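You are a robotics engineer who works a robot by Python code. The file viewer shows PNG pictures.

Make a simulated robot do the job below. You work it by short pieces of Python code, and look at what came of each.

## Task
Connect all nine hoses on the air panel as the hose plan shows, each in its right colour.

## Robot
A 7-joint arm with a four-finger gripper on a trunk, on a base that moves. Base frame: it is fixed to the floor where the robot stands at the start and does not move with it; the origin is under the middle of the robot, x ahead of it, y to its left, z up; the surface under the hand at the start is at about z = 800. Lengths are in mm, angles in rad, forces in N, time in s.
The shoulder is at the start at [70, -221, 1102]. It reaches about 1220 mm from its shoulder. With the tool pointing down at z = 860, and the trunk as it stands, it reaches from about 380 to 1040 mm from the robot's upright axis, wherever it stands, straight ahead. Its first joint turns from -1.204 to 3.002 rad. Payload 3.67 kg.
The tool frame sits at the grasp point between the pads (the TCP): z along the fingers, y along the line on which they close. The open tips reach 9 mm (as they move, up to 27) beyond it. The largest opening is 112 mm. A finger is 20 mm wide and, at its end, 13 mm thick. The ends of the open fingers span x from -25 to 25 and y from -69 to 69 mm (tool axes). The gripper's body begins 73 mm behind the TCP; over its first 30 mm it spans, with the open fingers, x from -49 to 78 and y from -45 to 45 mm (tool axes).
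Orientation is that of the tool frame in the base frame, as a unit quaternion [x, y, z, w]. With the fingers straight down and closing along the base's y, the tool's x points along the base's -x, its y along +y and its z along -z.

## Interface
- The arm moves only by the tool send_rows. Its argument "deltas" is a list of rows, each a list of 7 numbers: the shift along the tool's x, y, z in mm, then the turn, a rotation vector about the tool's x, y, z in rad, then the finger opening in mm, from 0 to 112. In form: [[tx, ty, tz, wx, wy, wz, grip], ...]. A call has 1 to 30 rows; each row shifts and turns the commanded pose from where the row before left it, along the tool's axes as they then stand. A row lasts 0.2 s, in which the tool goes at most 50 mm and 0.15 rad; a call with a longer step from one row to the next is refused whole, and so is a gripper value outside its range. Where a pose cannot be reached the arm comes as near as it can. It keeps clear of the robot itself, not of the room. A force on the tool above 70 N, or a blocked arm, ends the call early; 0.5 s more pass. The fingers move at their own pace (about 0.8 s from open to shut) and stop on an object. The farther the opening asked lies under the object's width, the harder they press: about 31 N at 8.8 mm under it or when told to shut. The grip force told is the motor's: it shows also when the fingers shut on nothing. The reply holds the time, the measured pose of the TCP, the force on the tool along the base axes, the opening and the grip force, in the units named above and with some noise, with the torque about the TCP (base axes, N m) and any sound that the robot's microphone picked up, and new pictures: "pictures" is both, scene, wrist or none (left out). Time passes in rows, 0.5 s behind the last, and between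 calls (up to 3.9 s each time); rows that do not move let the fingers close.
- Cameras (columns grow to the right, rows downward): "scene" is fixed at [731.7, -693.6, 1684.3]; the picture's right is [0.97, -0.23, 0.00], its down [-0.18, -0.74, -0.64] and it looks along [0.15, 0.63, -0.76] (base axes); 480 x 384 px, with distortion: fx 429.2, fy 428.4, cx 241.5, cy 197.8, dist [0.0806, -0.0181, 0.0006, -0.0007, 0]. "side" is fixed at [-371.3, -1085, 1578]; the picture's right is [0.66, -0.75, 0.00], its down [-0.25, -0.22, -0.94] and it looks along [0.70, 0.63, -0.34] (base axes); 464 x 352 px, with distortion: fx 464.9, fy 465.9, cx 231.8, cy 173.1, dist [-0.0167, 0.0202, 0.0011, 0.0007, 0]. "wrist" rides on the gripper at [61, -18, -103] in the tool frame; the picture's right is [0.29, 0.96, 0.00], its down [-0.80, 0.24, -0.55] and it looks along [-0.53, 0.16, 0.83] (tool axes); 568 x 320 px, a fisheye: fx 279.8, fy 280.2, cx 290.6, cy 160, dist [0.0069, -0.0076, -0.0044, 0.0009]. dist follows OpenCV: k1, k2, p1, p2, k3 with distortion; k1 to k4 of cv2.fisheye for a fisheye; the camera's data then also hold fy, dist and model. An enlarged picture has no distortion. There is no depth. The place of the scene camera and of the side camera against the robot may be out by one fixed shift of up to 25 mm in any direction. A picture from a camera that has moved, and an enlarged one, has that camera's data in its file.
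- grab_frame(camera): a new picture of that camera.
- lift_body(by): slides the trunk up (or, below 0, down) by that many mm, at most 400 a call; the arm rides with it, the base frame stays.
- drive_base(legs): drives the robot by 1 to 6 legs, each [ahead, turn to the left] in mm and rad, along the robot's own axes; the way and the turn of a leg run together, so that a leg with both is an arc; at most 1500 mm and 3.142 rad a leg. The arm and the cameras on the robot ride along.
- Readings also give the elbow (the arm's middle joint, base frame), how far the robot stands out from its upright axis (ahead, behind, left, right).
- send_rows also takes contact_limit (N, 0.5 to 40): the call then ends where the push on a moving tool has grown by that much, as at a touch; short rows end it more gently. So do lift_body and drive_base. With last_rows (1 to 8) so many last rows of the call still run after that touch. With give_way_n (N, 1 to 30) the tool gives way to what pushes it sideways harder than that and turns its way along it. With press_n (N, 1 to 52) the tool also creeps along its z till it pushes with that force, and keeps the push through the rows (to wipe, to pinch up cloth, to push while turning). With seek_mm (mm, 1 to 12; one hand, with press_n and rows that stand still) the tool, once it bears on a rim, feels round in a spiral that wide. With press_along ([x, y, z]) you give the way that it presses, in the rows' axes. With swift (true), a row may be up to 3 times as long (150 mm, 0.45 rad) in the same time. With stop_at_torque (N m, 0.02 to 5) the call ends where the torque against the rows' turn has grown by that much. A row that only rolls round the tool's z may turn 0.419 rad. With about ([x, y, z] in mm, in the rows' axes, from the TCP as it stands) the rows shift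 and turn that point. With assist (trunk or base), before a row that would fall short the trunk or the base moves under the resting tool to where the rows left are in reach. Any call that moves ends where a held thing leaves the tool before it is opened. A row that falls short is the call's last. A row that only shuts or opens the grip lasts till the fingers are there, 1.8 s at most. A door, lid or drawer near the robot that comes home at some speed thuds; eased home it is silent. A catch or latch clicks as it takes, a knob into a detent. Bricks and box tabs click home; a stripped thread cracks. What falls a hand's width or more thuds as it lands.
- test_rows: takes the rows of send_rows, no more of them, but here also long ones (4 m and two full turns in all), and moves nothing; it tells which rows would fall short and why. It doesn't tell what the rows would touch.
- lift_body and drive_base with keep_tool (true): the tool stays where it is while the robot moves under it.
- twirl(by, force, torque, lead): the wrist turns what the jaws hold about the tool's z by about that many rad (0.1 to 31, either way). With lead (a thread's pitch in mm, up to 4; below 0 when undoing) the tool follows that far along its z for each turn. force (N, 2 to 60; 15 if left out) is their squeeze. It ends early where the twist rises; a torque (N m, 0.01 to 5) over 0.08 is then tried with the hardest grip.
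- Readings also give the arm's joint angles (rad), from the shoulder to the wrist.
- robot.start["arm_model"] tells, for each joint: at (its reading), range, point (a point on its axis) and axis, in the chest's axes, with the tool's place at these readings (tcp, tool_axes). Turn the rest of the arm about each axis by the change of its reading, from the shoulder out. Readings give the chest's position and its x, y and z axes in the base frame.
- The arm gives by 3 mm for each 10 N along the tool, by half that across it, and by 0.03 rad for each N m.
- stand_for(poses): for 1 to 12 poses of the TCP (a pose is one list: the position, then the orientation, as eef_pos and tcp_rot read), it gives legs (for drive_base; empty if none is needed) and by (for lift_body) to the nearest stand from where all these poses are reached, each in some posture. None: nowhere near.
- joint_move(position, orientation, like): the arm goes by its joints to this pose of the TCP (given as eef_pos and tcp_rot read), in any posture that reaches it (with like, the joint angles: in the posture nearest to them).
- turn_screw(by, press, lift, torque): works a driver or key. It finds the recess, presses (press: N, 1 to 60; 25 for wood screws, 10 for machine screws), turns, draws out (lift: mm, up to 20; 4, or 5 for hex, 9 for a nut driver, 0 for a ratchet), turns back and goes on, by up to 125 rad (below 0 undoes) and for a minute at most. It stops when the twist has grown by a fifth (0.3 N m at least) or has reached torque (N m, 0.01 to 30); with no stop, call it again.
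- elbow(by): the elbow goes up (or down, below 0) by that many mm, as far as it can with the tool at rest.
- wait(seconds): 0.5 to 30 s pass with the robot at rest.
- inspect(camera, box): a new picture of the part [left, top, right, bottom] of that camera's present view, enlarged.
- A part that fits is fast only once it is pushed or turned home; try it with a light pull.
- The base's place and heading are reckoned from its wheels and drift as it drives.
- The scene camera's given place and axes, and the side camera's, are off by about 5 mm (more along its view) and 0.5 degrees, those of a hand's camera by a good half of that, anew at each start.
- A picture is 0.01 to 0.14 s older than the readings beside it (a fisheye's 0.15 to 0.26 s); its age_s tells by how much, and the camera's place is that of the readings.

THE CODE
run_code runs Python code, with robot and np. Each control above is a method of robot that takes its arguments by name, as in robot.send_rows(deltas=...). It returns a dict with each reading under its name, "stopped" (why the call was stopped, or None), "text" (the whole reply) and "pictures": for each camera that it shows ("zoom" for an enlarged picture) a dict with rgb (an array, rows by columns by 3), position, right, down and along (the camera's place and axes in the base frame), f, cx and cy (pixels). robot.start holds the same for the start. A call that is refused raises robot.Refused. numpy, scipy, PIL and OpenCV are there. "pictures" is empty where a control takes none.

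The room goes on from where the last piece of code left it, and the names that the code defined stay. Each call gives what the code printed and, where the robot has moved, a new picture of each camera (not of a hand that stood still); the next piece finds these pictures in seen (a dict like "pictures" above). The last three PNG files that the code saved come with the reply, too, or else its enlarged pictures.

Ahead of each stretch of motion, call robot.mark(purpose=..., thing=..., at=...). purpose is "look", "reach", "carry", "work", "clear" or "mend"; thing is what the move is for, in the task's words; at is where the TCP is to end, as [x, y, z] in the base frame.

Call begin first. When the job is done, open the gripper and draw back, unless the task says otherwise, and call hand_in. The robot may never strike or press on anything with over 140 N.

Request:
begin()

```text
The code runs in /workdir/runs/start0.
clock: 0.0
eef_pos: [609.8, -409.7, 1296.1]
tcp_rot: [-0.001, 1.0, -0.001, 0.0]
force: [0.3, -0.3, -0.5]
ft_torque: [-0.02, 0.02, -0.02]
finger_gap: 111.9
grasp_force: 0.1
joint angles: [2.96, -0.113, -0.494, 1.726, 0.192, -1.311, -0.522]
elbow: [194.4, -179.1, 1609.5]
trunk travel left (down, up): [-550.0, 290.0]
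robot x, y, heading: [1.9, 3.7, -0.001]
stands out: [669.0, 280.0, 300.0, 488.0]
chest position: [-0.8, 0.4, 1100.7]
chest axes: [[1.0, 0.0, -0.0001], [0.0, 1.0, 0.0003], [0.0001, -0.0003, 1.0]]
at 0 s; pictures: scene, wrist, side
```

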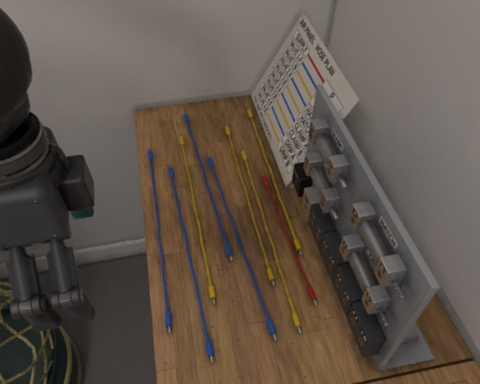

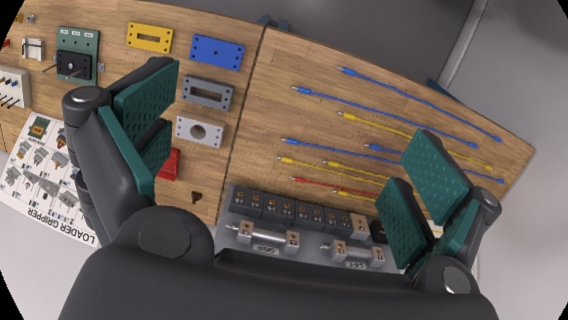

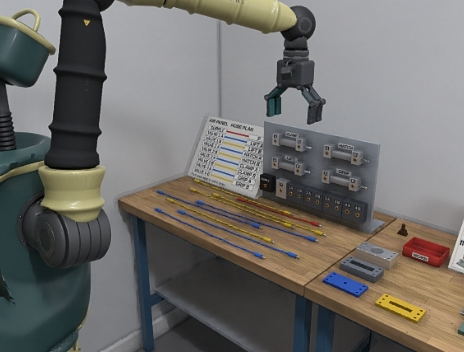

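```python
from PIL import Image
import cv2
print(robot.start.keys())
print(robot.start['arm_model'])
for k,v in robot.start['pictures'].items(): print(k,{a:b for a,b in v.items() if a!='rgb'})
def zoom(cam,box,name):
    r=robot.inspect(camera=cam,box=box)
    p=r['pictures']['zoom']
    Image.fromarray(p['rgb']).save(name+'.png')
    return p
z1=zoom('side',[185,110,275,200],'z1')
z2=zoom('side',[255,115,385,235],'z2')
z3=zoom('scene',[240,10,370,190],'z3')
print({a:b for a,b in z1.items() if a!='rgb'},z1['rgb'].shape)
```

```text
dict_keys(['stopped', 'text', 'clock', 'eef_pos', 'tcp_rot', 'force', 'ft_torque', 'finger_gap', 'grasp_force', 'joint angles', 'elbow', 'trunk travel left (down, up)', 'robot x, y, heading', 'stands out', 'chest position', 'chest axes', 'pictures', 'arm_model'])
{'at': [2.96008, -0.11397, -0.49306, 1.72631, 0.19164, -1.31161, -0.52238], 'range': [[-1.15192, 2.96706], [-0.40143, 2.56563], [-2.56563, 2.56563], [0.03491, 2.51327], [-2.86234, 2.86234], [-2.00713, 2.00713], [-3.00197, 3.00197]], 'point': [[69.9, -135.8, 0.1], [69.9, -221.1, 0.2], [97.8, -203.3, 152.6], [195.1, -179.0, 504.4], [335.2, -251.6, 499.8], [608.7, -409.0, 416.2], [608.7, -409.1, 361.2]], 'axis': [[0.0, -1.0, 0.0003], [0.9836, -0.0001, -0.1805], [0.1793, 0.1141, 0.9772], [0.4475, 0.8751, -0.1843], [0.8378, -0.4823, -0.256], [-0.4989, -0.8667, 0.0003], [0.0002, -0.0004, -1.0]], 'slides': [False, False, False, False, False, False, False], 'tcp': [608.7, -409.1, 194.7], 'tool_axes': [[-1.0, 0.0, -0.0002], [0.0, 1.0, -0.0004], [0.0002, -0.0004, -1.0]]}
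scene {'position': array([ 731.7, -693.6, 1684.3]), 'right': array([ 0.9732, -0.2298,  0.    ]), 'down': array([-0.1756, -0.7439, -0.6448]), 'along': array([ 0.1482,  0.6276, -0.7643]), 'f': 429.2, 'cx': 241.5, 'cy': 197.8, 'fy': 428.4, 'dist': array([ 0.0806, -0.0181,  0.0006, -0.0007,  0.    ]), 'model': 'radial', 'age_s': 0.081}
wrist {'position': array([ 549.2, -429.1, 1398.6]), 'right': array([-2.893e-01,  9.573e-01, -9.000e-04]), 'down': array([0.7963, 0.2411, 0.5547]), 'along': array([ 0.5313,  0.1598, -0.832 ]), 'f': 279.8, 'cx': 290.6, 'cy': 160.0, 'fy': 280.2, 'dist': array([ 0.0069, -0.0076, -0.0044,  0.0009]), 'model': 'fisheye', 'age_s': 0.195}
side {'position': array([ -371.3, -1085. ,  1578. ]), 'right': array([ 0.6638, -0.7479,  0.    ]), 'down': array([-0.2516, -0.2233, -0.9417]), 'along': array([ 0.7043,  0.6251, -0.3364]), 'f': 464.9, 'cx': 231.8, 'cy': 173.1, 'fy': 465.9, 'dist': array([-0.0167,  0.0202,  0.0011,  0.0007,  0.    ]), 'model': 'radial', 'age_s': 0.104}
{'position': array([ -371.3, -1085. ,  1578. ]), 'right': array([ 0.6638, -0.7479,  0.    ]), 'down': array([-0.2516, -0.2233, -0.9417]), 'along': array([ 0.7043,  0.6251, -0.3364]), 'f': 1833.6, 'cx': 239.1, 'cy': 248.5, 'age_s': 0.104} (354, 464, 3)
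at 0 s; pictures: z1.png, z2.png, z3.png
```

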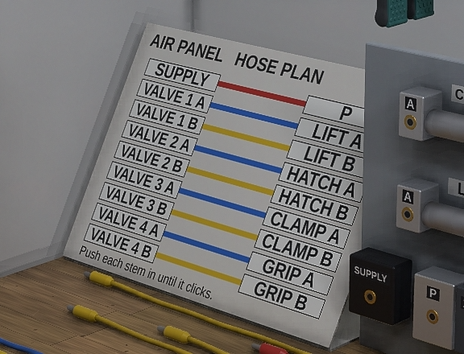

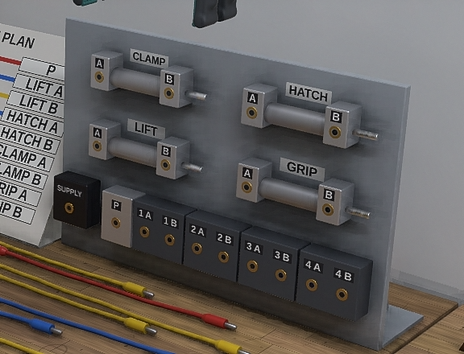

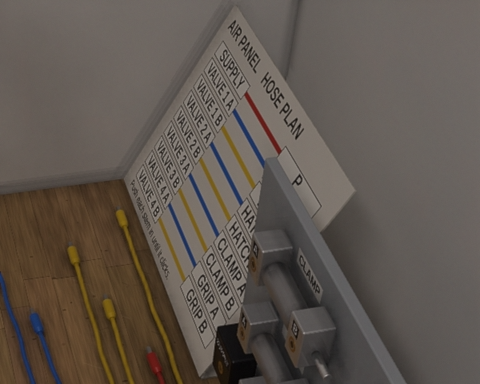

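```python
z4=zoom('scene',[135,100,300,232],'z4')
z5=zoom('scene',[150,230,330,374],'z5')
z6=zoom('scene',[280,100,450,380],'z6')
```

```text
at 0 s; pictures: z4.png, z5.png, z6.png
```

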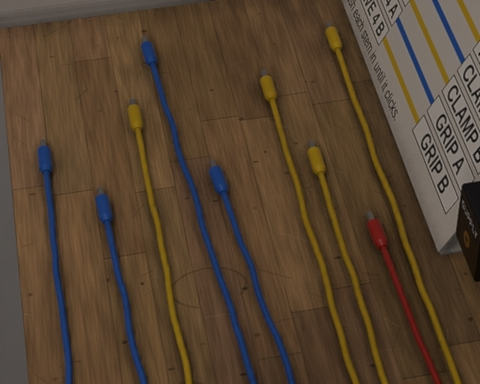

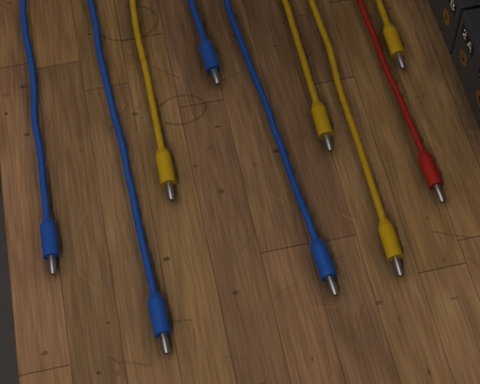

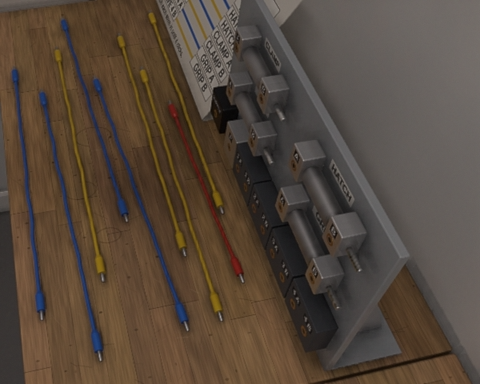

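```python
z7=zoom('side',[140,170,260,260],'z7')
z8=zoom('side',[230,200,340,283],'z8')
z9=zoom('wrist',[210,170,400,280],'z9')
```

```text
at 0 s; pictures: z7.png, z8.png, z9.png
```

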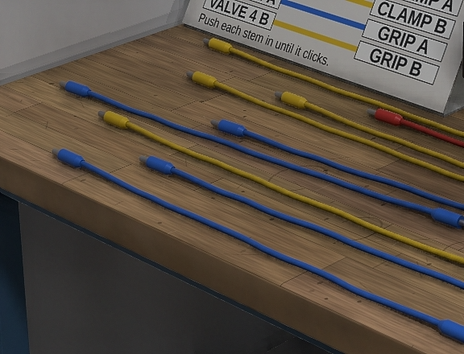

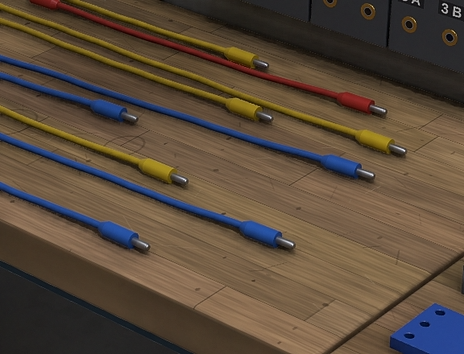

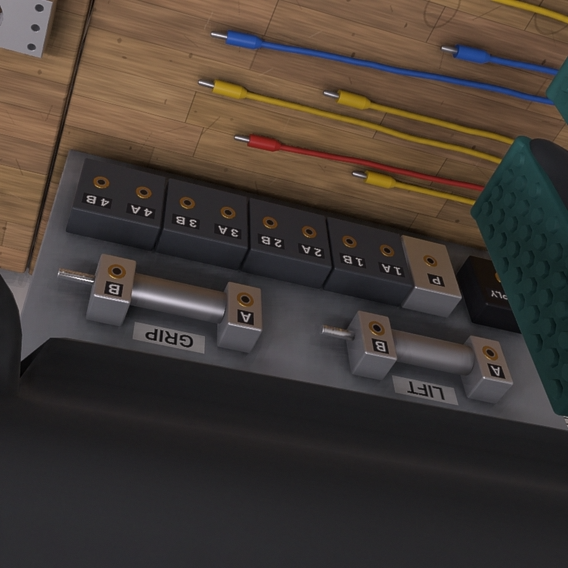

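```python
from scipy.spatial.transform import Rotation as Rot
np.set_printoptions(precision=1,suppress=True,linewidth=150)
def ray(p,u,v):
    fx=p['f']; fy=p.get('fy',fx)
    if 'dist' in p and p.get('dist') is not None:
        K=np.array([[fx,0,p['cx']],[0,fy,p['cy']],[0,0,1.]])
        pt=np.array([[[u,v]]],float)
        if p.get('model')=='fisheye': x,y=cv2.fisheye.undistortPoints(pt,K,np.array(p['dist'],float))[0,0]
        else: x,y=cv2.undistortPoints(pt,K,np.array(p['dist'],float))[0,0]
    else: x,y=(u-p['cx'])/fx,(v-p['cy'])/fy
    d=x*p['right']+y*p['down']+p['along']
    return np.array(p['position'],float),d/np.linalg.norm(d)
def proj(p,X):
    X=np.atleast_2d(X)-p['position']
    c=np.stack([X@p['right'],X@p['down'],X@p['along']],1)
    fx=p['f']; fy=p.get('fy',fx)
    K=np.array([[fx,0,p['cx']],[0,fy,p['cy']],[0,0,1.]])
    if 'dist' in p and p.get('dist') is not None:
        if p.get('model')=='fisheye': return cv2.fisheye.projectPoints(c[None],np.zeros(3),np.zeros(3),K,np.array(p['dist'],float))[0].reshape(-1,2)
        return cv2.projectPoints(c,np.zeros(3),np.zeros(3),K,np.array(p['dist'],float))[0].reshape(-1,2)
    return np.stack([fx*c[:,0]/c[:,2]+p['cx'],fy*c[:,1]/c[:,2]+p['cy']],1)
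def tri(rays):
    A=np.zeros((3,3));b=np.zeros(3)
    for o,d in rays:
        M=np.eye(3)-np.outer(d,d);A+=M;b+=M@o
    X=np.linalg.solve(A,b)
    return X,np.array([np.linalg.norm(np.cross(X-o,d)) for o,d in rays])
def onz(p,u,v,z):
    o,d=ray(p,u,v);return o+d*(z-o[2])/d[2]
print({a:b for a,b in z9.items() if a!='rgb'})
ps={'4B':((342,295),(101,182)),'4A':((312,285),(143,192)),'3B':((279,274),(187,203)),'3A':((252,266),(228,213)),'2B':((223,257),(270,223)),'2A':((197,249),(309,232)),'1B':((169,239),(349,242)),'1A':((144,232),(387,250)),'P':((116,223),(430,261)),
'GB':((328,209),(116,271)),'GA':((247,187),(245,299)),'LB':((165,164),(376,328)),'LA':((97,146),(490,353))}
for k,(a,b) in ps.items(): print(k,*tri([ray(z2,*a),ray(z9,*b)]))
tips=[((150,248),(53,273)),((295,245),(167,352)),((188,181),(172,199)),((138,120),(218,83)),((375,177),(335,294)),((273,119),(330,150)),((406,152),(400,275)),((387,112),(442,202)),((269,66),(403,67))]
for a,b in tips: print(*tri([ray(z8,*a),ray(z5,*b)]))
for a,b,c in [(*tips[4],(212,34)),(*tips[3],(442,47)),(*tips[5],(324,93)),(*tips[6],(199,83)),(*tips[7],(235,137)),(*tips[8],(353,173))]:
    print(*tri([ray(z8,*a),ray(z9,*c)]),*tri([ray(z5,*b),ray(z9,*c)]))
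```

```text
{'position': array([ 549.2, -429.1, 1398.6]), 'right': array([-0.3,  1. , -0. ]), 'down': array([0.8, 0.2, 0.6]), 'along': array([ 0.5,  0.2, -0.8]), 'f': 750.3, 'cx': 236.9, 'cy': 89.1, 'age_s': 0.195}
4B [1013.  -426.1  892.5] [11.5 11.5]
4A [1010.6 -388.   895.4] [11.4 11.4]
3B [1005.7 -347.3  900.4] [10. 10.]
3A [1006.6 -309.1  900.1] [10.2 10.2]
2B [1004.2 -269.8  902.5] [9.6 9.6]
2A [1002.2 -233.2  904.3] [9.4 9.4]
1B [ 996.6 -196.1  910.2] [8.1 8.1]
1A [ 994.2 -159.8  911.3] [7.7 7.7]
P [ 992.6 -117.6  913.7] [7. 7.]
GB [1010.8 -399.2  993.6] [12.2 12.2]
GA [1002.2 -296.  1000.3] [11.3 11.3]
LB [ 985.9 -191.2 1012.6] [8.3 8.3]
LA [ 976.8  -96.3 1019. ] [5.7 5.7]
[ 670.7 -305.6  827.3] [2. 2.]
[ 745.1 -385.8  828.7] [2. 2.]
[ 771.9 -266.3  829.2] [2.4 2.4]
[ 831.6 -168.5  829. ] [2.2 2.2]
[ 878.2 -372.9  828.9] [1.4 1.4]
[ 908.1 -254.3  830.2] [1.8 1.8]
[ 930.8 -370.3  830. ] [1.6 1.6]
[ 982.5 -320.7  831.4] [1.5 1.5]
[ 992.4 -192.   831.6] [1.6 1.6]
[ 871.9 -364.2  827.2] [9.7 9.7] [ 888.6 -353.5  780.7] [3. 3.]
[ 817.3 -169.4  837.1] [6.3 6.3] [ 838.4 -140.6  783.4] [2.1 2.1]
[ 896.1 -250.3  834. ] [8.3 8.3] [ 919.3 -229.9  784.2] [2.6 2.6]
[ 924.6 -361.5  827.8] [9.7 9.7] [ 944.1 -351.1  782.8] [3.1 3.1]
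[ 972.3 -313.5  831.2] [10.3 10.3] [ 999.2 -297.6  780.9] [2.7 2.7]
[ 972.9 -192.7  839.2] [8.8 8.8] [1008.6 -162.9  782.4] [1.7 1.7]
at 0 s; pictures: none, as the robot has not moved
```

```python
g1=zoom('side',[240,0,360,130],'g1')
g2=zoom('scene',[0,150,130,340],'g2')
g3=zoom('wrist',[270,125,350,205],'g3')
```

```text
at 0 s; pictures: g1.png, g2.png, g3.png
```

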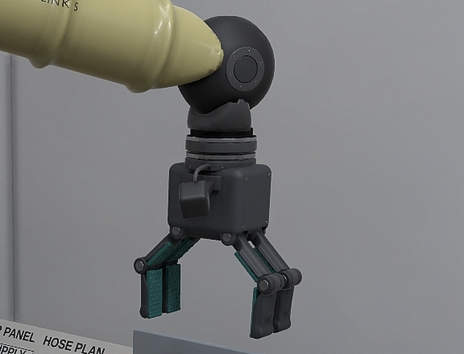

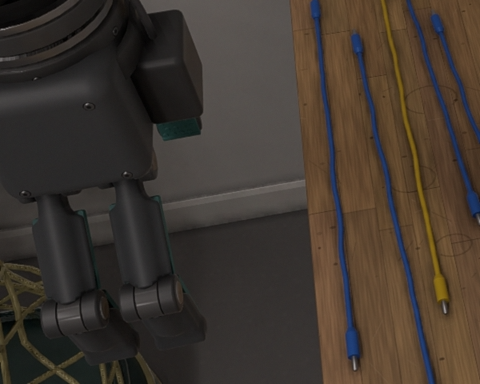

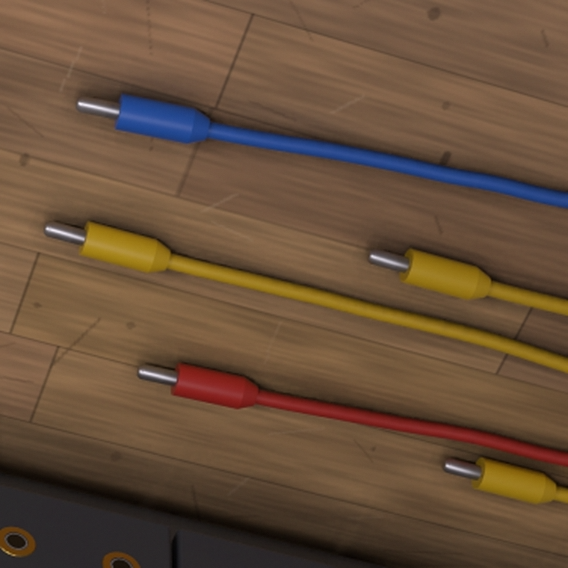

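```python
from scipy.optimize import least_squares
s1=zoom('side',[270,170,332,217],'s1')
s2=zoom('side',[312,178,374,225],'s2')
s3=zoom('side',[262,128,374,200],'s3')
for k,(a,b) in [('stem',((78,103),(119,111))),('body',((119,111),(196,128))),('cone',((196,128),(210,130))),('w',((160,102),(153,136))),('hose',((330,144),(327,160))),('stemw',((100,99),(98,115)))]:
    A=onz(g3,*a,808);B=onz(g3,*b,808);print(k,np.linalg.norm(A-B),A)
```

```text
stem 14.578216988547345 [ 875.3 -355.4  808. ]
body 27.780841482992795 [ 874.3 -340.9  808. ]
cone 4.985994076830774 [ 873.  -313.1  808. ]
w 13.884646873834825 [ 866.7 -328.2  808. ]
hose 6.615002450826657 [ 865.5 -266.   808. ]
stemw 6.43243452507863 [ 871.6 -348.5  808. ]
at 0 s; pictures: s1.png, s2.png, s3.png
```

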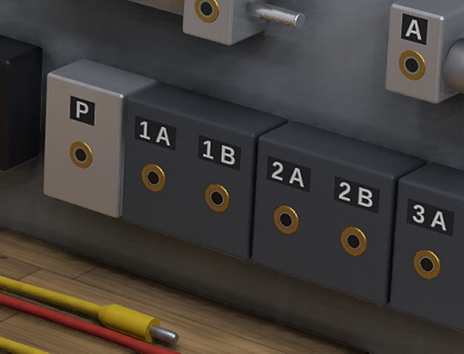

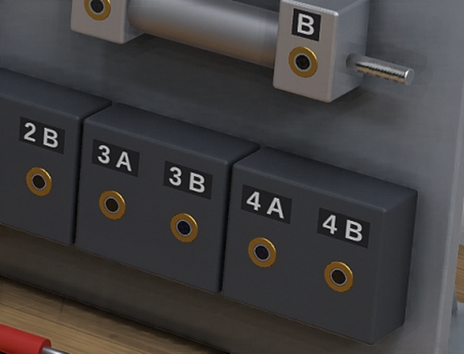

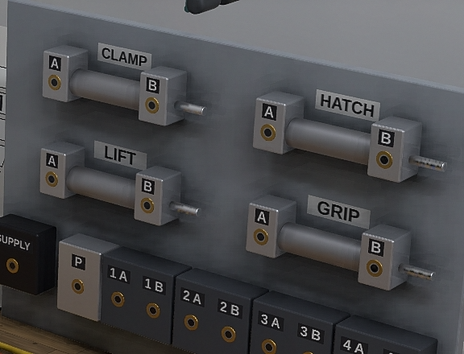

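```python
w1=zoom('wrist',[225,180,305,260],'w1')
w2=zoom('wrist',[305,195,395,285],'w2')
w3=zoom('wrist',[270,50,380,160],'w3')
w4=zoom('wrist',[430,100,540,210],'w4')
```

```text
at 0 s; pictures: w2.png, w3.png, w4.png
```

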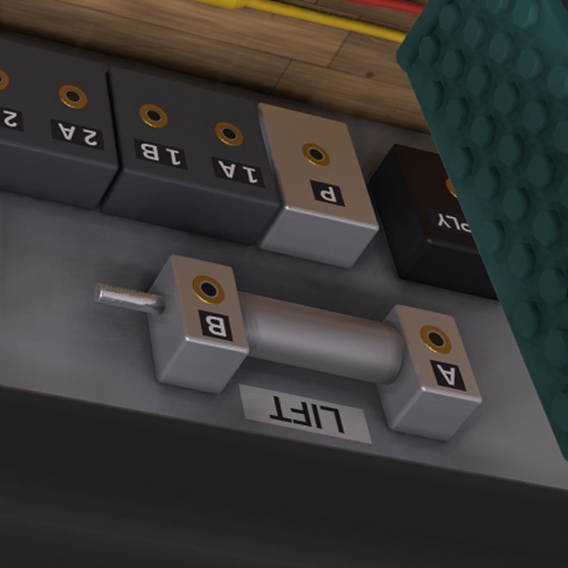

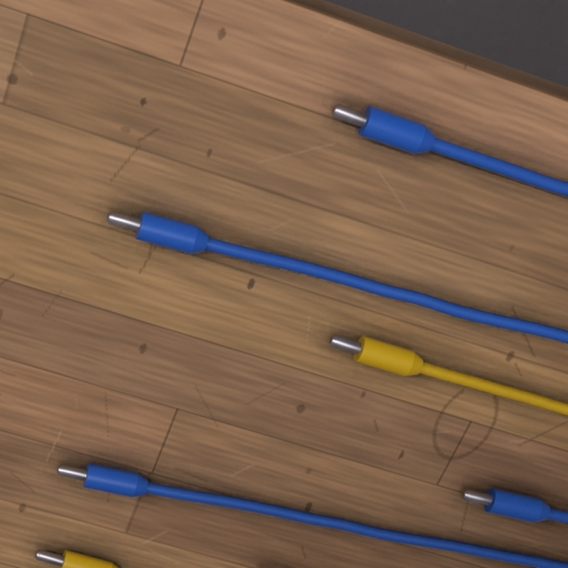

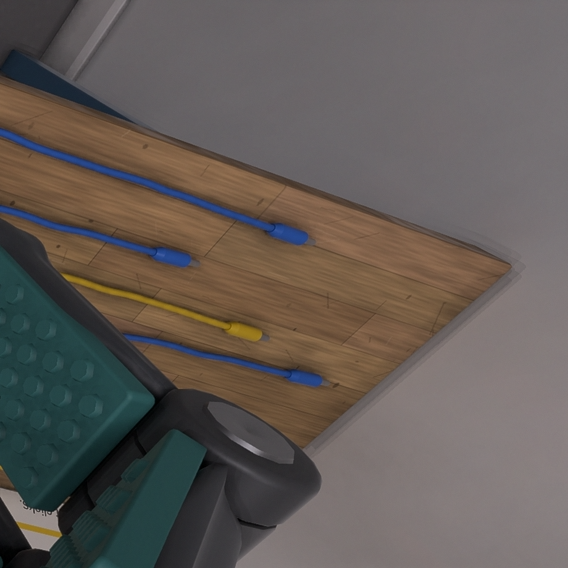

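```python
obs={}
def add(k,cam,p,uv): obs.setdefault(k,[]).append((cam,p,uv))
for k,(a,b) in ps.items(): add(k,'side',z2,a); add(k,'wrist',z9,b)
for k,uv in {'P':(81,155),'1A':(153.5,177.5),'1B':(217,197.5),'2A':(286,219),'2B':(353.5,241),'3A':(427,263),'GA':(412,65)}.items(): add(k,'side',s1,uv)
for k,uv in {'2B':(39,181),'3A':(112,204.5),'3B':(184,228),'4A':(262,252),'4B':(338.5,276),'GB':(303,62)}.items(): add(k,'side',s2,uv)
for k,uv in {'2A':(73,97),'1B':(153,115),'1A':(229,133),'P':(316,154),'LB':(208,289),'LA':(436,339)}.items(): add(k,'wrist',w2,uv)
for i,(a,b) in enumerate(tips): add('t%d'%i,'side',z8,a); add('t%d'%i,'scene',z5,b)
for i,uv in {4:(78,103),6:(45,229),5:(369,256),7:(138,372),8:(445,464)}.items(): add('t%d'%i,'wrist',g3,uv)
for i,uv in {0:(334,111),1:(108,217),2:(332,341),4:(58,469),3:(464,495)}.items(): add('t%d'%i,'wrist',w3,uv)
# far plug body centres
for k,a,b,c in [('f0',(70,158),(45,159),(291,235)),('f1',(158,165),(104,207),(174,257)),('f2',(116,120),(136,116),(246,332)),('f3',(78,89),(149,52),(306,378)),('f4',(231,128),(219,179),None),('f5',(204,79),(268,87),None),('f6',(293,100),(317,160),None),('f7',(387,117),(377,232),None),('f8',(219,46),(334,38),None)]:
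    add(k,'side',z7,a); add(k,'scene',z4,b)
    if c: add(k,'wrist',w4,c)
keys=list(obs)
X0=np.array([tri([ray(p,*uv) for c,p,uv in obs[k]])[0] for k in keys])
def corr(p,dp,dr):
    q=dict(p);R=Rot.from_rotvec(dr).as_matrix()
    q['position']=p['position']+dp
    for a in('right','down','along'): q[a]=R@p[a]
    return q
def unpack(x):
    sh=x[:3];c={'wrist':(x[3:6],x[6:9]),'side':(x[9:12]+sh,x[12:15]),'scene':(x[15:18]+sh,x[18:21])}
    return c,x[21],x[22:].reshape(-1,3)
def res(x):
    c,zt,X=unpack(x);r=[x[:3]/15,x[3:6]/2,x[6:9]/0.004,x[9:12]/5,x[12:15]/0.007,x[15:18]/5,x[18:21]/0.007,[(zt-807)/10]]
    for k,P in zip(keys,X):
        for cam,p,uv in obs[k]: r.append((proj(corr(p,*c[cam]),P)[0]-uv)/1.0)
        if k[0] in 'tf': r.append([(P[2]-zt)/0.5])
    return np.concatenate(r)
sol=least_squares(res,np.concatenate([np.zeros(21),[807],X0.ravel()]),x_scale='jac')
camc,zt,XX=unpack(sol.x)
print(sol.cost,zt,sol.x[:3]);
for k,v in camc.items(): print(k,v[0],np.degrees(v[1])*10)
PT=dict(zip(keys,XX))
for k in keys: print(k,PT[k])
for i in range(9): print(i,np.linalg.norm(PT['t%d'%i]-PT['f%d'%i])+28)
```

```text
13.574573239501724 803.9848965527527 [ -0.2  10.  -13.4]
wrist [ 0.  -0.2  0.4] [-0.  -1.2 -0.3]
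side [ -0.4  10.2 -14.5] [-1.   2.6  1.4]
scene [ -0.   10.9 -13.7] [ 2.4  0.8 -0.3]
4B [1020.8 -418.4  873.6]
4A [1021.2 -378.6  873.8]
3B [1022.8 -335.8  873.2]
3A [1024.1 -295.7  873.4]
2B [1025.2 -253.4  873. ]
2A [1025.2 -213.8  873.4]
1B [1024.7 -172.6  874.2]
1A [1025.6 -132.5  873.8]
P [1027.4  -85.   873.2]
GB [1021.1 -390.5  973.8]
GA [1023.5 -280.1  973.6]
LB [1022.4 -161.8  976.2]
LA [1027.   -50.3  974. ]
t0 [ 670.1 -288.2  803.9]
t1 [ 744.6 -369.2  804.2]
t2 [ 772.1 -247.6  804.1]
t3 [ 832.7 -148.6  803.9]
t4 [ 879.3 -355.3  803.8]
t5 [ 910.5 -234.9  804. ]
t6 [ 933.5 -352.4  804. ]
t7 [ 986.6 -301.2  804. ]
t8 [ 995.8 -171.1  804. ]
f0 [681.8 255.4 804. ]
f1 [730.  175.  803.9]
f2 [778.5 296.  804. ]
f3 [807.1 393.7 804.1]
f4 [844.5 187.  804. ]
f5 [920.4 308.6 804.1]
f6 [944.1 190.8 803.9]
f7 [976.4  82.7 804. ]
f8 [1006.9  372.   803.9]
0 571.7351564955079
1 572.4528382371515
2 571.6553972813562
3 570.9170447885474
4 571.4300131064755
5 571.6081371060111
6 571.3606976065252
7 411.9877183891
8 571.2476917711358
at 0 s; pictures: none, as the robot has not moved
```

```python
def C(p,cam): return corr(p,*camc[cam])
st=robot.start
R0=Rot.from_quat(st['tcp_rot']).as_matrix();P0=np.array(st['eef_pos'])
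def drawbox(img,p,R,P,lo,hi,col,sc=1):
    import itertools
    pts=np.array(list(itertools.product(*zip(lo,hi))),float)
    uv=(proj(p,pts@R.T+P)+0.5)*sc-0.5
    for i in range(8):
        for j in range(i):
            if bin(i^j).count('1')==1: cv2.line(img,tuple(np.round(uv[i]).astype(int)),tuple(np.round(uv[j]).astype(int)),col,1,cv2.LINE_AA)
g4=zoom('scene',[0,110,160,345],'g4')
g5=zoom('side',[255,30,335,125],'g5')
outs=[]
for p,cam in((g4,'scene'),(g5,'side')):
    img=cv2.resize(p['rgb'],None,fx=2,fy=2,interpolation=cv2.INTER_CUBIC)
    img=np.clip(img.astype(float)*1.6,0,255).astype(np.uint8)
    q=C(p,cam)
    drawbox(img,q,R0,P0,(-49,-45,-103),(78,45,-73),(255,0,0),2)
    drawbox(img,q,R0,P0,(-25,-69,-30),(25,-56,9),(0,255,0),2)
    drawbox(img,q,R0,P0,(-25,56,-30),(25,69,9),(0,255,0),2)
    Image.fromarray(img).save('o_'+cam+'.png')
```

```text
at 0 s; pictures: g5.png, o_scene.png, o_side.png
```

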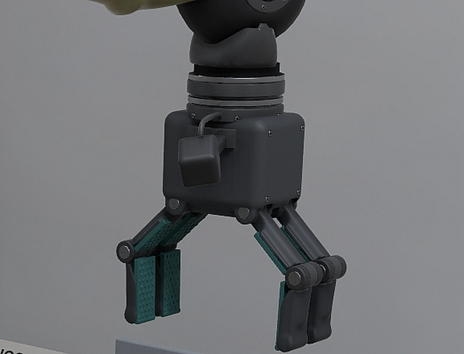

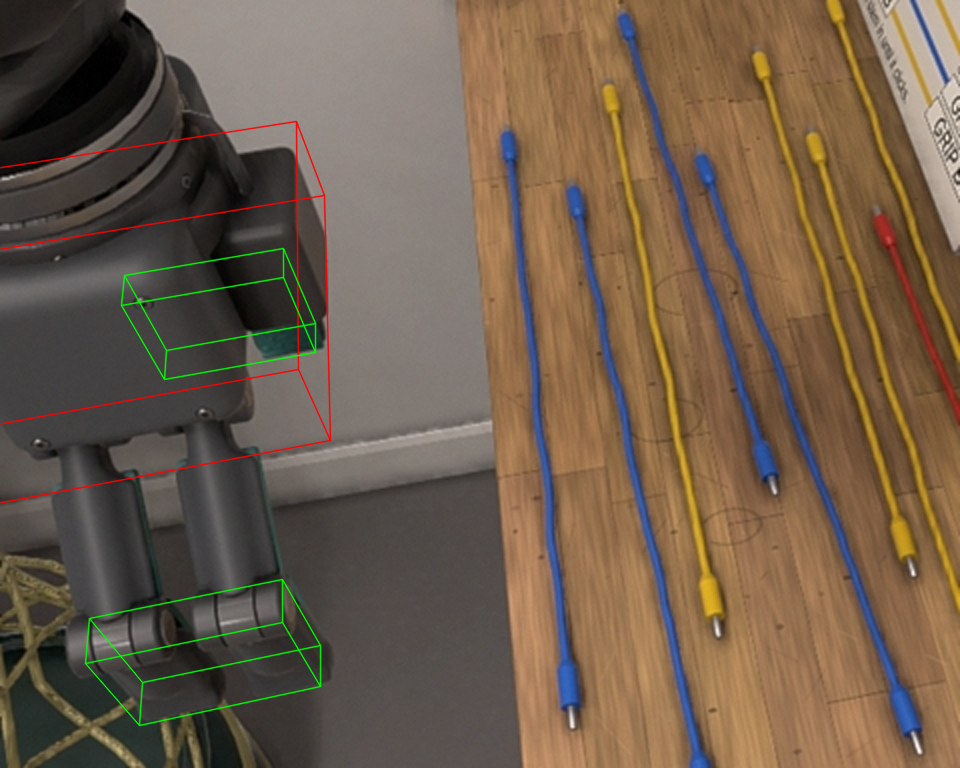

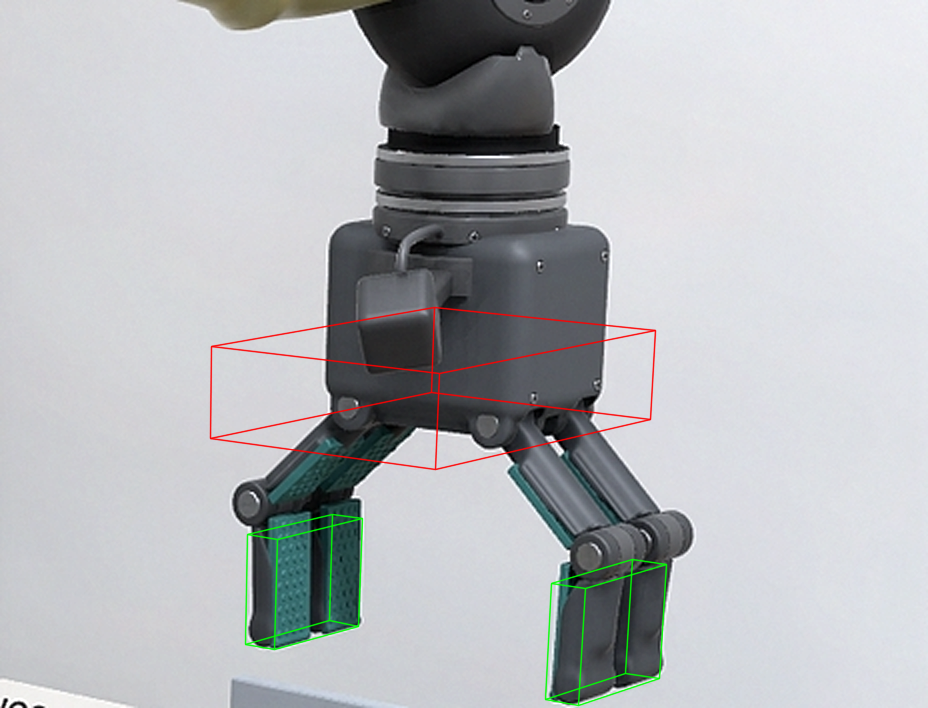

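```python
names0=['P','1A','1B','2A','2B','3A','3B','4A','4B','GA','GB','LA','LB']
A=np.array([PT[k] for k in names0])
cf=np.polyfit(A[:,1],A[:,0],1);print(cf*1000)
def onface(p,u,v,dx=0,cf_=None):
    c=cf if cf_ is None else cf_
    o,d=ray(p,u,v);t=(c[0]*o[1]+c[1]+dx-o[0])/(d[0]-c[0]*d[1]);return o+t*d
S3=C(s3,'side');S1=C(s1,'side');S2=C(s2,'side');Z2=C(z2,'side')
for k,uv in {'CA':(55,81),'CB':(152,104),'HA':(268,132),'HB':(385,160),'LA':(53,179),'LB':(148,206),'GA':(261,237),'GB':(374,268),'S':(13,266),'P':(78,286)}.items(): print(k,onface(S3,*uv))
print('GB block',[onface(S2,*uv) for uv in[(277,94),(329,101),(338,12)]])
print('GA block',[onface(S1,*uv) for uv in[(386,91),(438,103),(444,20),(392,6)]])
print('valve4',[onface(S2,*uv) for uv in[(222,292),(372,343),(385,210),(231,166)]])
print('P',[onface(S1,*uv) for uv in[(45,194),(121,217),(124,99),(48,74)]])
print('S',[onface(Z2,*uv) for uv in[(55,219),(85,228),(87,183),(56,175)]])
W2=C(w2,'wrist')
for nm,uv in [('LB front top',(186,339)),('LB ft2',(248,351))]: print(nm,onface(W2,*uv))
zt_=onface(W2,186,339)[2]
print('LB back top',onz(W2,157,380,zt_),onz(W2,221,394,zt_))
zt_=onface(W2,284,207)[2];print('P top',onface(W2,284,207),onz(W2,260,247,zt_),onz(W2,350,268,zt_))
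print('panel top',onface(Z2,66,20,35),onface(Z2,405,88,35),'bottom',onz(Z2,385,348,797),onz(Z2,62,240,797))
Z1=C(z1,'side');Z3=C(z3,'scene')
print('board',tri([ray(Z1,65,256),ray(Z3,124,179)]),tri([ray(Z1,143,21),ray(Z3,235,6)]),tri([ray(Z1,330,349),ray(Z3,200,377)]))
sc=C(st['pictures']['scene'],'scene')
print('table',onz(sc,135,109,797),onz(sc,250,95,797),onz(sc,156,383,797),onz(sc,473,360,797))
Z6=C(z6,'scene')
print(tri([ray(Z2,66,20),ray(Z3,266,160)]),tri([ray(Z2,405,88),ray(Z6,404,262)]))
```

```text
[     16.  1027839.8]
CA [1027.   -50.8 1070.6]
CB [1025.3 -159.9 1070.2]
HA [1023.3 -279.9 1069.4]
HB [1021.6 -390.5 1068.8]
LA [1027.   -52.1  974.5]
LB [1025.3 -161.1  973.6]
GA [1023.3 -280.3  973.6]
GB [1021.6 -389.7  973.6]
S [1027.7   -6.5  873.9]
P [1026.5  -85.8  874.4]
GB block [array([1021.8, -378.6,  954.3]), array([1021.3, -405. ,  958.1]), array([1021.3, -405.2, 1002. ])]
GA block [array([1023.6, -266.9,  956.7]), array([1023.1, -296. ,  958.1]), array([1023.1, -295.9, 1000.5]), array([1023.6, -267. , 1000.6])]
valve4 [array([1022.1, -359.3,  846.5]), array([1020.8, -438.2,  845.5]), array([1020.8, -437.8,  913. ]), array([1022.1, -358.3,  912. ])]
P [array([1026.8,  -62.9,  844.9]), array([1026., -113.,  846.]), array([1026. , -111.9,  912.1]), array([1026.8,  -62.3,  913.4])]
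S [array([1028.1,   18.7,  851. ]), array([1027.3,  -34.2,  852.1]), array([1027.3,  -35.4,  917.9]), array([1028.1,   18.5,  916.1])]
LB front top [1025.  -174.8 1002.5]
LB ft2 [1025.5 -146.7 1002. ]
LB back top [1054.1 -176.2 1002.5] [1055.1 -146.4 1002.5]
P top [1026.  -111.6  914.9] [1055.2 -111.   914.9] [1056.6  -63.   914.9]
panel top [1063.4   34.4 1124.8] [1055.6 -452.6 1126.3] bottom [1070.7 -456.8  797. ] [1077.4   43.6  797. ]
board (array([1032.7,  460.7,  805. ]), array([1., 1.])) (array([1183.9,  467.4, 1062.1]), array([3.4, 3.4])) (array([1026.5,   45.4,  802.2]), array([0.5, 0.5]))
table [654.3 485.2 797. ] [1032.2  473.   797. ] [ 632.2 -378.5  797. ] [1248.7 -475.3  797. ]
(array([1066.2,   36.9, 1124.1]), array([0.3, 0.3])) (array([1058.2, -455.3, 1125.3]), array([3.6, 3.6]))
at 0 s; pictures: none, as the robot has not moved
```

```python
def toolR(yaw,tilt=0,lean=0):
    # yaw: direction of the stem (deg, 0=+x); tilt: hand leans back over the hose; lean: roll about the stem axis
    R=np.diag([-1.,1,-1])
    return Rot.from_euler('z',yaw,degrees=True).as_matrix()@Rot.from_euler('x',lean,degrees=True).as_matrix()@Rot.from_euler('y',-tilt,degrees=True).as_matrix()@R
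print(np.round(toolR(0,10)*100),np.round(toolR(-90,0,10)*100))
def pose(P,R): return list(map(float,P))+list(map(float,Rot.from_matrix(R).as_quat()))
poses=[pose((985,-250,824),toolR(-90,5)),pose((670,-240,824),toolR(-90,5)),pose((745,-320,824),toolR(-90,5)),pose((950,280,824),toolR(90,5)),pose((700,200,824),toolR(90,5)),pose((990,-418,894),toolR(0,5)),pose((990,0,894),toolR(0,5)),pose((990,-390,1090),toolR(0,5)),pose((990,-50,1090),toolR(0,5))]
print(robot.stand_for(poses=poses))
am=st['arm_model']
def fk(q):
    R=np.eye(3);t=np.zeros(3);pts=[]
    for i in range(7):
        a=np.array(am['axis'][i]);p=np.array(am['point'][i])
        pts.append(R@p+t)
        Ri=Rot.from_rotvec(a/np.linalg.norm(a)*(q[i]-am['at'][i])).as_matrix()
        t=R@(p-Ri@p)+t;R=R@Ri
    return R@np.array(am['tcp'])+t,R@np.array(am['tool_axes']).T,np.array(pts)
rng=np.array(am['range'])
def ik(P,R,q0,chest):
    f=lambda q:np.concatenate([fk(q)[0]+chest-P,Rot.from_matrix(fk(q)[1]@R.T).as_rotvec()*300,(q-q0)*0.5])
    s=least_squares(f,np.clip(q0,rng[:,0]+1e-3,rng[:,1]-1e-3),bounds=(rng[:,0],rng[:,1]))
    return s.x,np.linalg.norm(s.fun[:6]),fk(s.x)[2][3]+chest
for dx in(120,180):
    for p in poses:
        q,e,el=ik(np.array(p[:3]),Rot.from_quat(p[3:]).as_matrix(),np.array(am['at']),np.array([dx,0,1100.7]))
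        print(dx,p[:3],np.round(q,2).tolist(),round(e,1),el)
```

```text
[[-98.   0.  17.]
 [  0. 100.   0.]
 [-17.   0. -98.]] [[ -0.  98.  17.]
 [100.   0.   0.]
 [  0.  17. -98.]]
{'stopped': None, 'text': 'legs: [[0.0, 0.321], [237.2, 0.0], [0.0, -0.321]]\nby: 0.0', 'legs': [[0.0, 0.321], [237.2, 0.0], [0.0, -0.321]], 'by': 0.0, 'pictures': {}}
120 [985.0, -250.0, 824.0] [2.07, -0.4, -0.55, 1.45, 0.78, -0.9, 1.06] 0.0 [ 631.5  -37.6 1308.3]
120 [670.0, -240.0, 824.0] [2.47, -0.4, -0.24, 2.28, 1.04, -0.43, 0.63] 0.0 [ 516.4  -25.7 1457.1]
120 [745.0, -320.0, 824.0] [2.32, -0.39, -0.47, 2.1, 1.05, -0.6, 0.54] 0.0 [ 569.3  -38.3 1408.1]
120 [950.0, 280.0, 824.0] [2.04, -0.4, 0.45, 1.05, -0.19, -0.92, -0.91] 0.0 [ 626.6   -3.3 1284.2]
120 [700.0, 200.0, 824.0] [2.46, -0.4, 0.54, 1.87, 0.01, -0.44, -0.92] 0.0 [ 509.9   -0.4 1448.1]
120 [990.0, -418.0, 894.0] [2.25, 0.05, -0.34, 1.42, 0.36, -0.79, -0.49] 0.0 [ 616.2 -258.6 1398.6]
120 [990.0, 0.0, 894.0] [2.29, -0.4, -0.06, 1.4, 0.4, -0.81, 0.02] 0.0 [ 575.2  -19.8 1388.5]
120 [990.0, -390.0, 1090.0] [2.44, -0.02, -0.38, 1.35, 0.32, -1.07, -0.42] 0.0 [ 551.2 -222.2 1476.6]
120 [990.0, -50.0, 1090.0] [2.48, -0.4, -0.19, 1.35, 0.48, -1.1, -0.1] 0.0 [ 513.5  -24.2 1459. ]
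180 [985.0, -250.0, 824.0] [2.17, -0.4, -0.47, 1.64, 0.77, -0.79, 1.01] 0.0 [ 668.2  -33.  1348.6]
180 [670.0, -240.0, 824.0] [2.52, -0.4, -0.21, 2.42, 1.23, -0.38, 0.42] 0.0 [ 560.5  -24.7 1470.5]
180 [745.0, -320.0, 824.0] [2.38, -0.37, -0.44, 2.24, 1.14, -0.53, 0.41] 0.0 [ 613.1  -45.3 1430.8]
180 [950.0, 280.0, 824.0] [2.14, -0.4, 0.49, 1.26, -0.19, -0.81, -0.86] 0.0 [ 664.2   -2.1 1329.2]
180 [700.0, 200.0, 824.0] [2.52, -0.4, 0.62, 1.99, -0.04, -0.37, -0.81] 0.0 [ 548.7    1.8 1465.2]
180 [990.0, -418.0, 894.0] [2.34, 0.06, -0.33, 1.61, 0.35, -0.69, -0.53] 0.0 [ 647.6 -261.5 1435.4]
180 [990.0, 0.0, 894.0] [2.39, -0.4, 0.01, 1.59, 0.39, -0.71, 0.01] 0.0 [ 603.4  -17.4 1425.3]
180 [990.0, -390.0, 1090.0] [2.54, -0.04, -0.38, 1.54, 0.32, -0.99, -0.46] 0.0 [ 570.5 -213.8 1511.8]
180 [990.0, -50.0, 1090.0] [2.6, -0.4, -0.11, 1.54, 0.46, -1.02, -0.11] 0.0 [ 526.8  -21.5 1494.8]
at 0 s; pictures: scene, wrist, side
```

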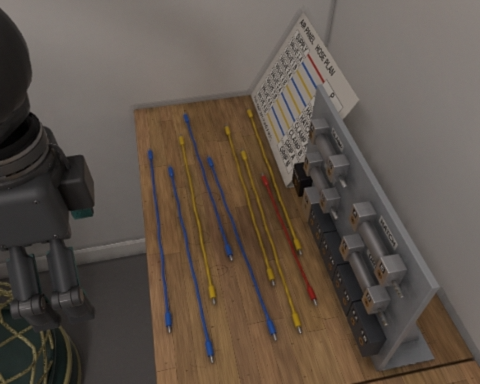

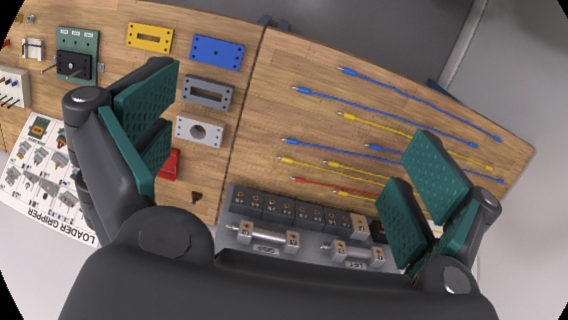

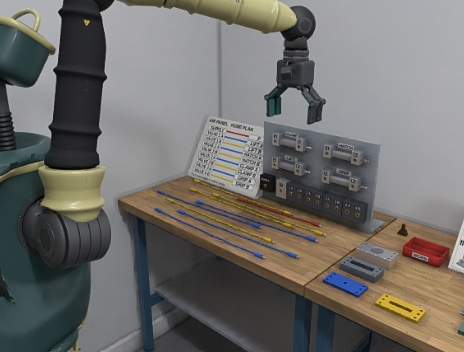

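```python
def rowto(P0,R0,P,R,g): return list(map(float,R0.T@(np.array(P)-P0)))+list(map(float,Rot.from_matrix(R0.T@R).as_rotvec()))+[float(g)]
for dx in(170,220):
    for p in poses:
        r=robot.test_rows(deltas=[rowto(P0,R0,np.array(p[:3])-[dx,0,0],Rot.from_quat(p[3:]).as_matrix(),50)])
        print(dx,p[:3],r['text'][:300].replace('\n',' | '))
```

```text
170 [985.0, -250.0, 824.0] every row is in reach
170 [670.0, -240.0, 824.0] every row is in reach
170 [745.0, -320.0, 824.0] every row is in reach
170 [950.0, 280.0, 824.0] every row is in reach
170 [700.0, 200.0, 824.0] would fall short: row 1 (row 1: the arm would meet the robot's body; short by 664.0 mm and 1.344 rad; another posture of the arm reaches the last pose; with assist the robot looks for a place from which the rows are in reach)
170 [990.0, -418.0, 894.0] every row is in reach
170 [990.0, 0.0, 894.0] every row is in reach
170 [990.0, -390.0, 1090.0] every row is in reach
170 [990.0, -50.0, 1090.0] every row is in reach
220 [985.0, -250.0, 824.0] every row is in reach
220 [670.0, -240.0, 824.0] every row is in reach
220 [745.0, -320.0, 824.0] every row is in reach
220 [950.0, 280.0, 824.0] every row is in reach
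220 [700.0, 200.0, 824.0] would fall short: row 1 (row 1: the arm would meet the robot's body; short by 687.0 mm and 1.379 rad; another posture of the arm reaches the last pose; with assist the robot looks for a place from which the rows are in reach)
220 [990.0, -418.0, 894.0] every row is in reach
220 [990.0, 0.0, 894.0] every row is in reach
220 [990.0, -390.0, 1090.0] every row is in reach
220 [990.0, -50.0, 1090.0] every row is in reach
at 0 s; pictures: scene, wrist, side
```

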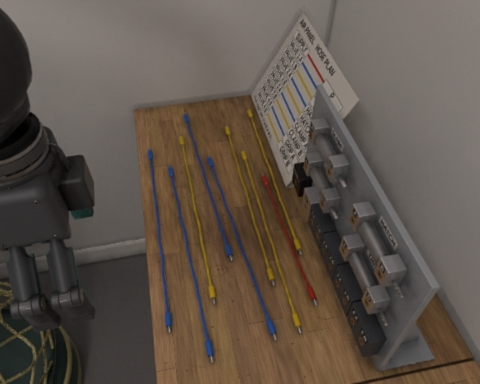

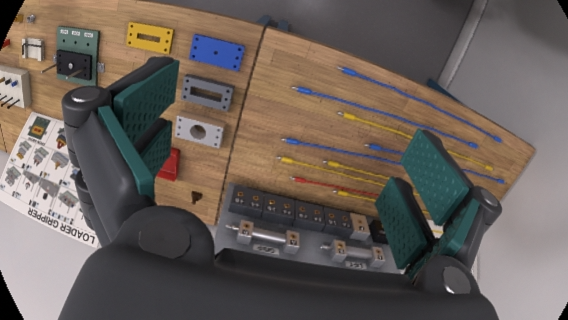

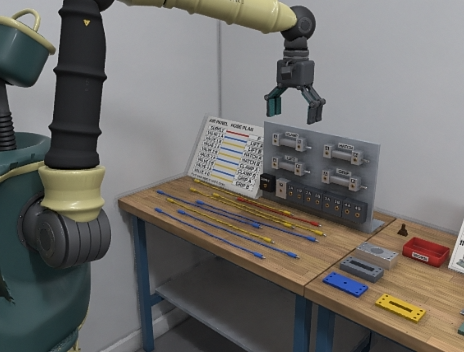

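```python
def chain(P,R,wps):
    rows=[]
    for Pn,Rn,g in wps:
        rows.append(rowto(P,R,Pn,Rn,g));P=np.array(Pn,float);R=Rn
    return rows
for dx in(130,170):
    o=np.array([dx,0,0])
    for tg in[(700,200,824),(750,50,824),(950,280,824),(840,300,824),(700,100,824)]:
        r=robot.test_rows(deltas=chain(P0,R0,[(np.array([930,-300,950])-o,toolR(0,5),50),(np.array(tg)+[0,0,80]-o,toolR(90,5),50),(np.array(tg)-o,toolR(90,5),50)]))
        print(dx,tg,r['text'][:300].replace('\n',' | '))
```

```text
130 (700, 200, 824) every row is in reach
130 (750, 50, 824) every row is in reach
130 (950, 280, 824) every row is in reach
130 (840, 300, 824) every row is in reach
130 (700, 100, 824) every row is in reach
170 (700, 200, 824) every row is in reach
170 (750, 50, 824) every row is in reach
170 (950, 280, 824) every row is in reach
170 (840, 300, 824) every row is in reach
170 (700, 100, 824) every row is in reach
at 0 s; pictures: scene, wrist, side
```

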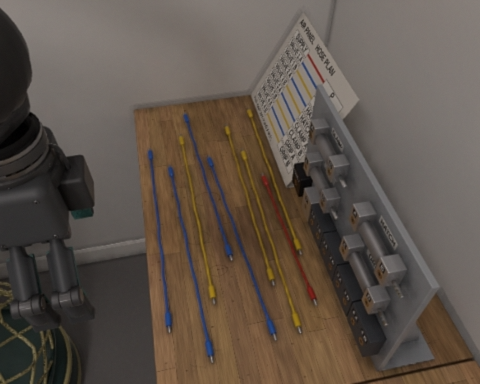

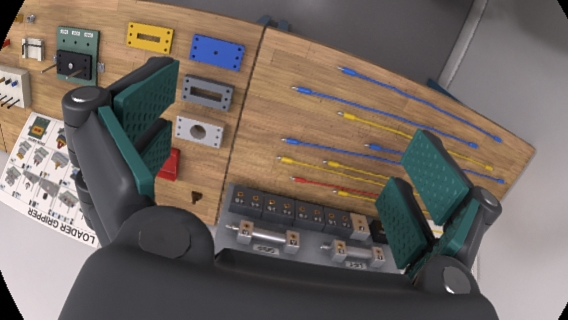

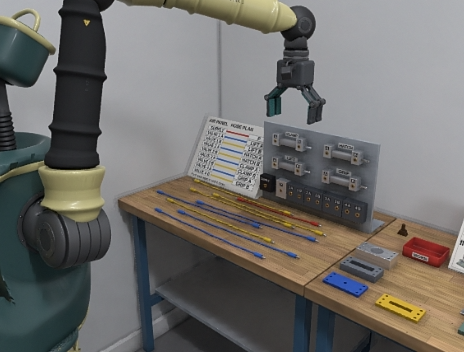

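```python
from scipy.interpolate import PchipInterpolator
from scipy.spatial.transform import RotationSpline, Slerp
S={'P':P0.copy(),'R':R0.copy(),'g':112.,'last':st}
LOG=[]
def meas(r): return np.array(r['eef_pos'],float),Rot.from_quat(r['tcp_rot']).as_matrix()
def ypr(R):
    e=Rot.from_matrix(R@np.diag([-1.,1,-1])).as_euler('ZXY',degrees=True);return np.array([e[0],-e[2],e[1]])
def report(r,full=False):
    P,R=meas(r);S['last']=r
    if full: print(r['text'])
    else:
        ex=[l for l in r['text'].split('\n') if not l.split(':')[0] in('clock','eef_pos','tcp_rot','force','ft_torque','finger_gap','grasp_force','joint angles','elbow','trunk travel left (down, up)','robot x, y, heading','stands out','chest position','chest axes')]
        print('t',r['clock'],'P',P,'ypr',ypr(R),'err',P-S['P'],'F',r['force'],'T',r['ft_torque'],'gap',r['finger_gap'],'gf',r['grasp_force'],'stop',r['stopped'],ex)
def resync(r): S['P'],S['R']=meas(r)
def plan(wps,v=38,w=0.12,ease=True):
    # wps: (P, (yaw,tilt,lean), grip); smooth path through them
    Q=[np.concatenate([S['P'],ypr(S['R']),[S['g']]])]
    for P,a,g in wps:
        a=np.array(a,float);Q.append(np.concatenate([P,a,[g]]))
    Q=np.array(Q)
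    d=[max(np.linalg.norm(b[:3]-a[:3])/v,np.radians(np.linalg.norm(b[3:6]-a[3:6]))/w,abs(b[6]-a[6])/30,0.2) for a,b in zip(Q,Q[1:])]
    s=np.concatenate([[0],np.cumsum(d)]);f=PchipInterpolator(s,Q)
    n=max(1,int(np.ceil(s[-1]))+(2 if ease and s[-1]>1.5 else 0))
    while True:
        wt=np.ones(n)
        if ease and n>=4: wt[0]=wt[-1]=0.35;wt[1]=wt[-2]=0.75
        u=np.cumsum(wt)/wt.sum()*s[-1]
        pts=[(q[:3],toolR(*q[3:6]),float(np.clip(q[6],0,112))) for q in f(u)]
        rows=chain(S['P'],S['R'],pts);A=np.array(rows)
        if np.linalg.norm(A[:,:3],axis=1).max()<49.5 and np.linalg.norm(A[:,3:6],axis=1).max()<0.148: return rows,pts
        n+=1
def go(wps,v=38,w=0.12,hold=0,ease=True,test=False,**kw):
    rows,pts=plan(wps,v,w,ease)
    rows+=[[0,0,0,0,0,0,rows[-1][6]]]*hold
    assert len(rows)<=30,len(rows)
    if test:
        t=robot.test_rows(deltas=rows)['text']
        if 'every row' not in t: print(t);raise RuntimeError('short')
    r=robot.send_rows(deltas=rows,**kw)
    S['P'],S['R'],S['g']=pts[-1]
    report(r)
    if r['stopped'] or 'short' in r['text']: resync(r)
    LOG.append(r['text'])
    return r
W=[]
def wshot():
    p=robot.grab_frame(camera='wrist')['pictures']['wrist'];return p
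robot.mark(purpose='reach',thing='red hose',at=[770,-410,1296])
r=robot.drive_base(legs=[[160,0]]);resync(r);report(r,True)
robot.mark(purpose='reach',thing='red hose, near plug',at=[870,-310,1050])
r=go([((870,-310,1050),(-25,5,0),60)],test=True)
```

```text
clock: 1.9
eef_pos: [767.8, -408.7, 1296.6]
tcp_rot: [-0.001, 1.0, -0.001, 0.0]
force: [-0.1, 0.1, 0.5]
ft_torque: [0.01, -0.07, 0.0]
finger_gap: 111.9
grasp_force: 0.0
joint angles: [2.96, -0.113, -0.494, 1.726, 0.192, -1.312, -0.522]
elbow: [355.4, -180.4, 1606.3]
trunk travel left (down, up): [-550.0, 290.0]
robot x, y, heading: [158.9, -0.4, -0.001]
stands out: [668.0, 280.0, 300.0, 488.0]
chest position: [158.8, -0.1, 1101.4]
chest axes: [[1.0, 0.0011, 0.0004], [-0.0011, 1.0, 0.0002], [-0.0004, -0.0002, 1.0]]
t 5.0 P [ 870.3 -311.4 1050.9] ypr [-25.    5.1  -0.1] err [ 0.3 -1.4  0.9] F [0.5, 0.8, -0.5] T [-0.01, -0.02, 0.0] gap 60.0 gf 0.0 stop None ["joints allow a turn about the tool's z of: [0.0, -4.189]"]
at 5 s; pictures: scene, wrist, side
```

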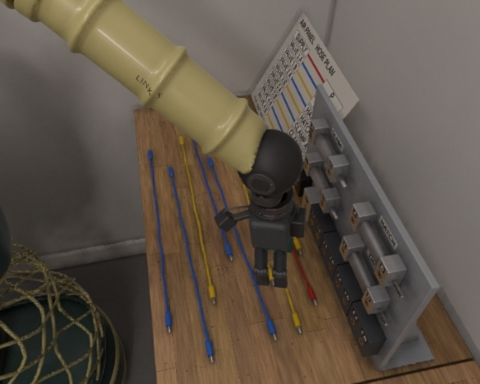

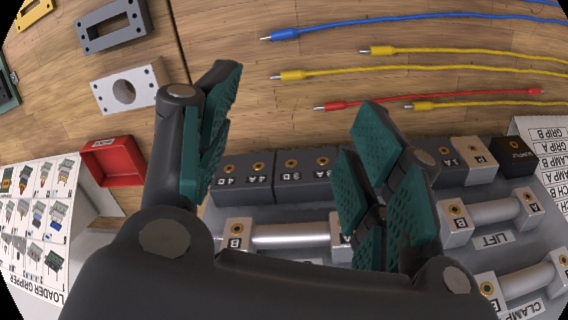

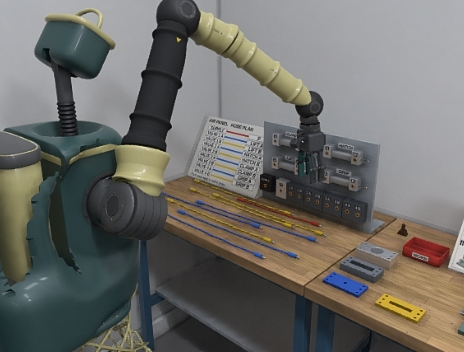

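```python
print(r['text'])
V1=[zoom('wrist',b,'v1_%d'%i) for i,b in enumerate([[205,140,345,280],[425,125,565,265],[425,200,545,320],[250,10,430,150],[400,20,560,140]])]
POSE1=meas(r)
a1=zoom('scene',[205,150,335,300],'a1')
a2=zoom('side',[285,115,345,190],'a2')
Image.fromarray(np.hstack([V1[0]['rgb'],V1[1]['rgb']])).save('m1.png')
Image.fromarray(cv2.resize(np.clip(np.hstack([cv2.resize(a2['rgb'],(503,384)),a1['rgb']])*1.7,0,255).astype(np.uint8),None,fx=1.5,fy=1.5,interpolation=cv2.INTER_CUBIC)).save('m2.png')
Image.fromarray(np.hstack([V1[2]['rgb'],V1[3]['rgb']])).save('m3.png')
```

```text
clock: 5.0
eef_pos: [870.3, -311.4, 1050.9]
tcp_rot: [0.216, 0.975, -0.01, 0.043]
force: [0.5, 0.8, -0.5]
ft_torque: [-0.01, -0.02, 0.0]
finger_gap: 60.0
grasp_force: 0.0
joint angles: [2.651, -0.246, -0.377, 1.878, 0.497, -0.838, -0.113]
elbow: [500.5, -108.0, 1531.1]
joints allow a turn about the tool's z of: [0.0, -4.189]
trunk travel left (down, up): [-550.0, 290.0]
robot x, y, heading: [158.6, -0.4, -0.001]
stands out: [762.0, 280.0, 300.0, 368.0]
chest position: [159.1, -0.2, 1101.4]
chest axes: [[1.0, 0.001, -0.0002], [-0.001, 1.0, 0.0003], [0.0002, -0.0003, 1.0]]
at 5 s; pictures: m1.png, m2.png, m3.png
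```

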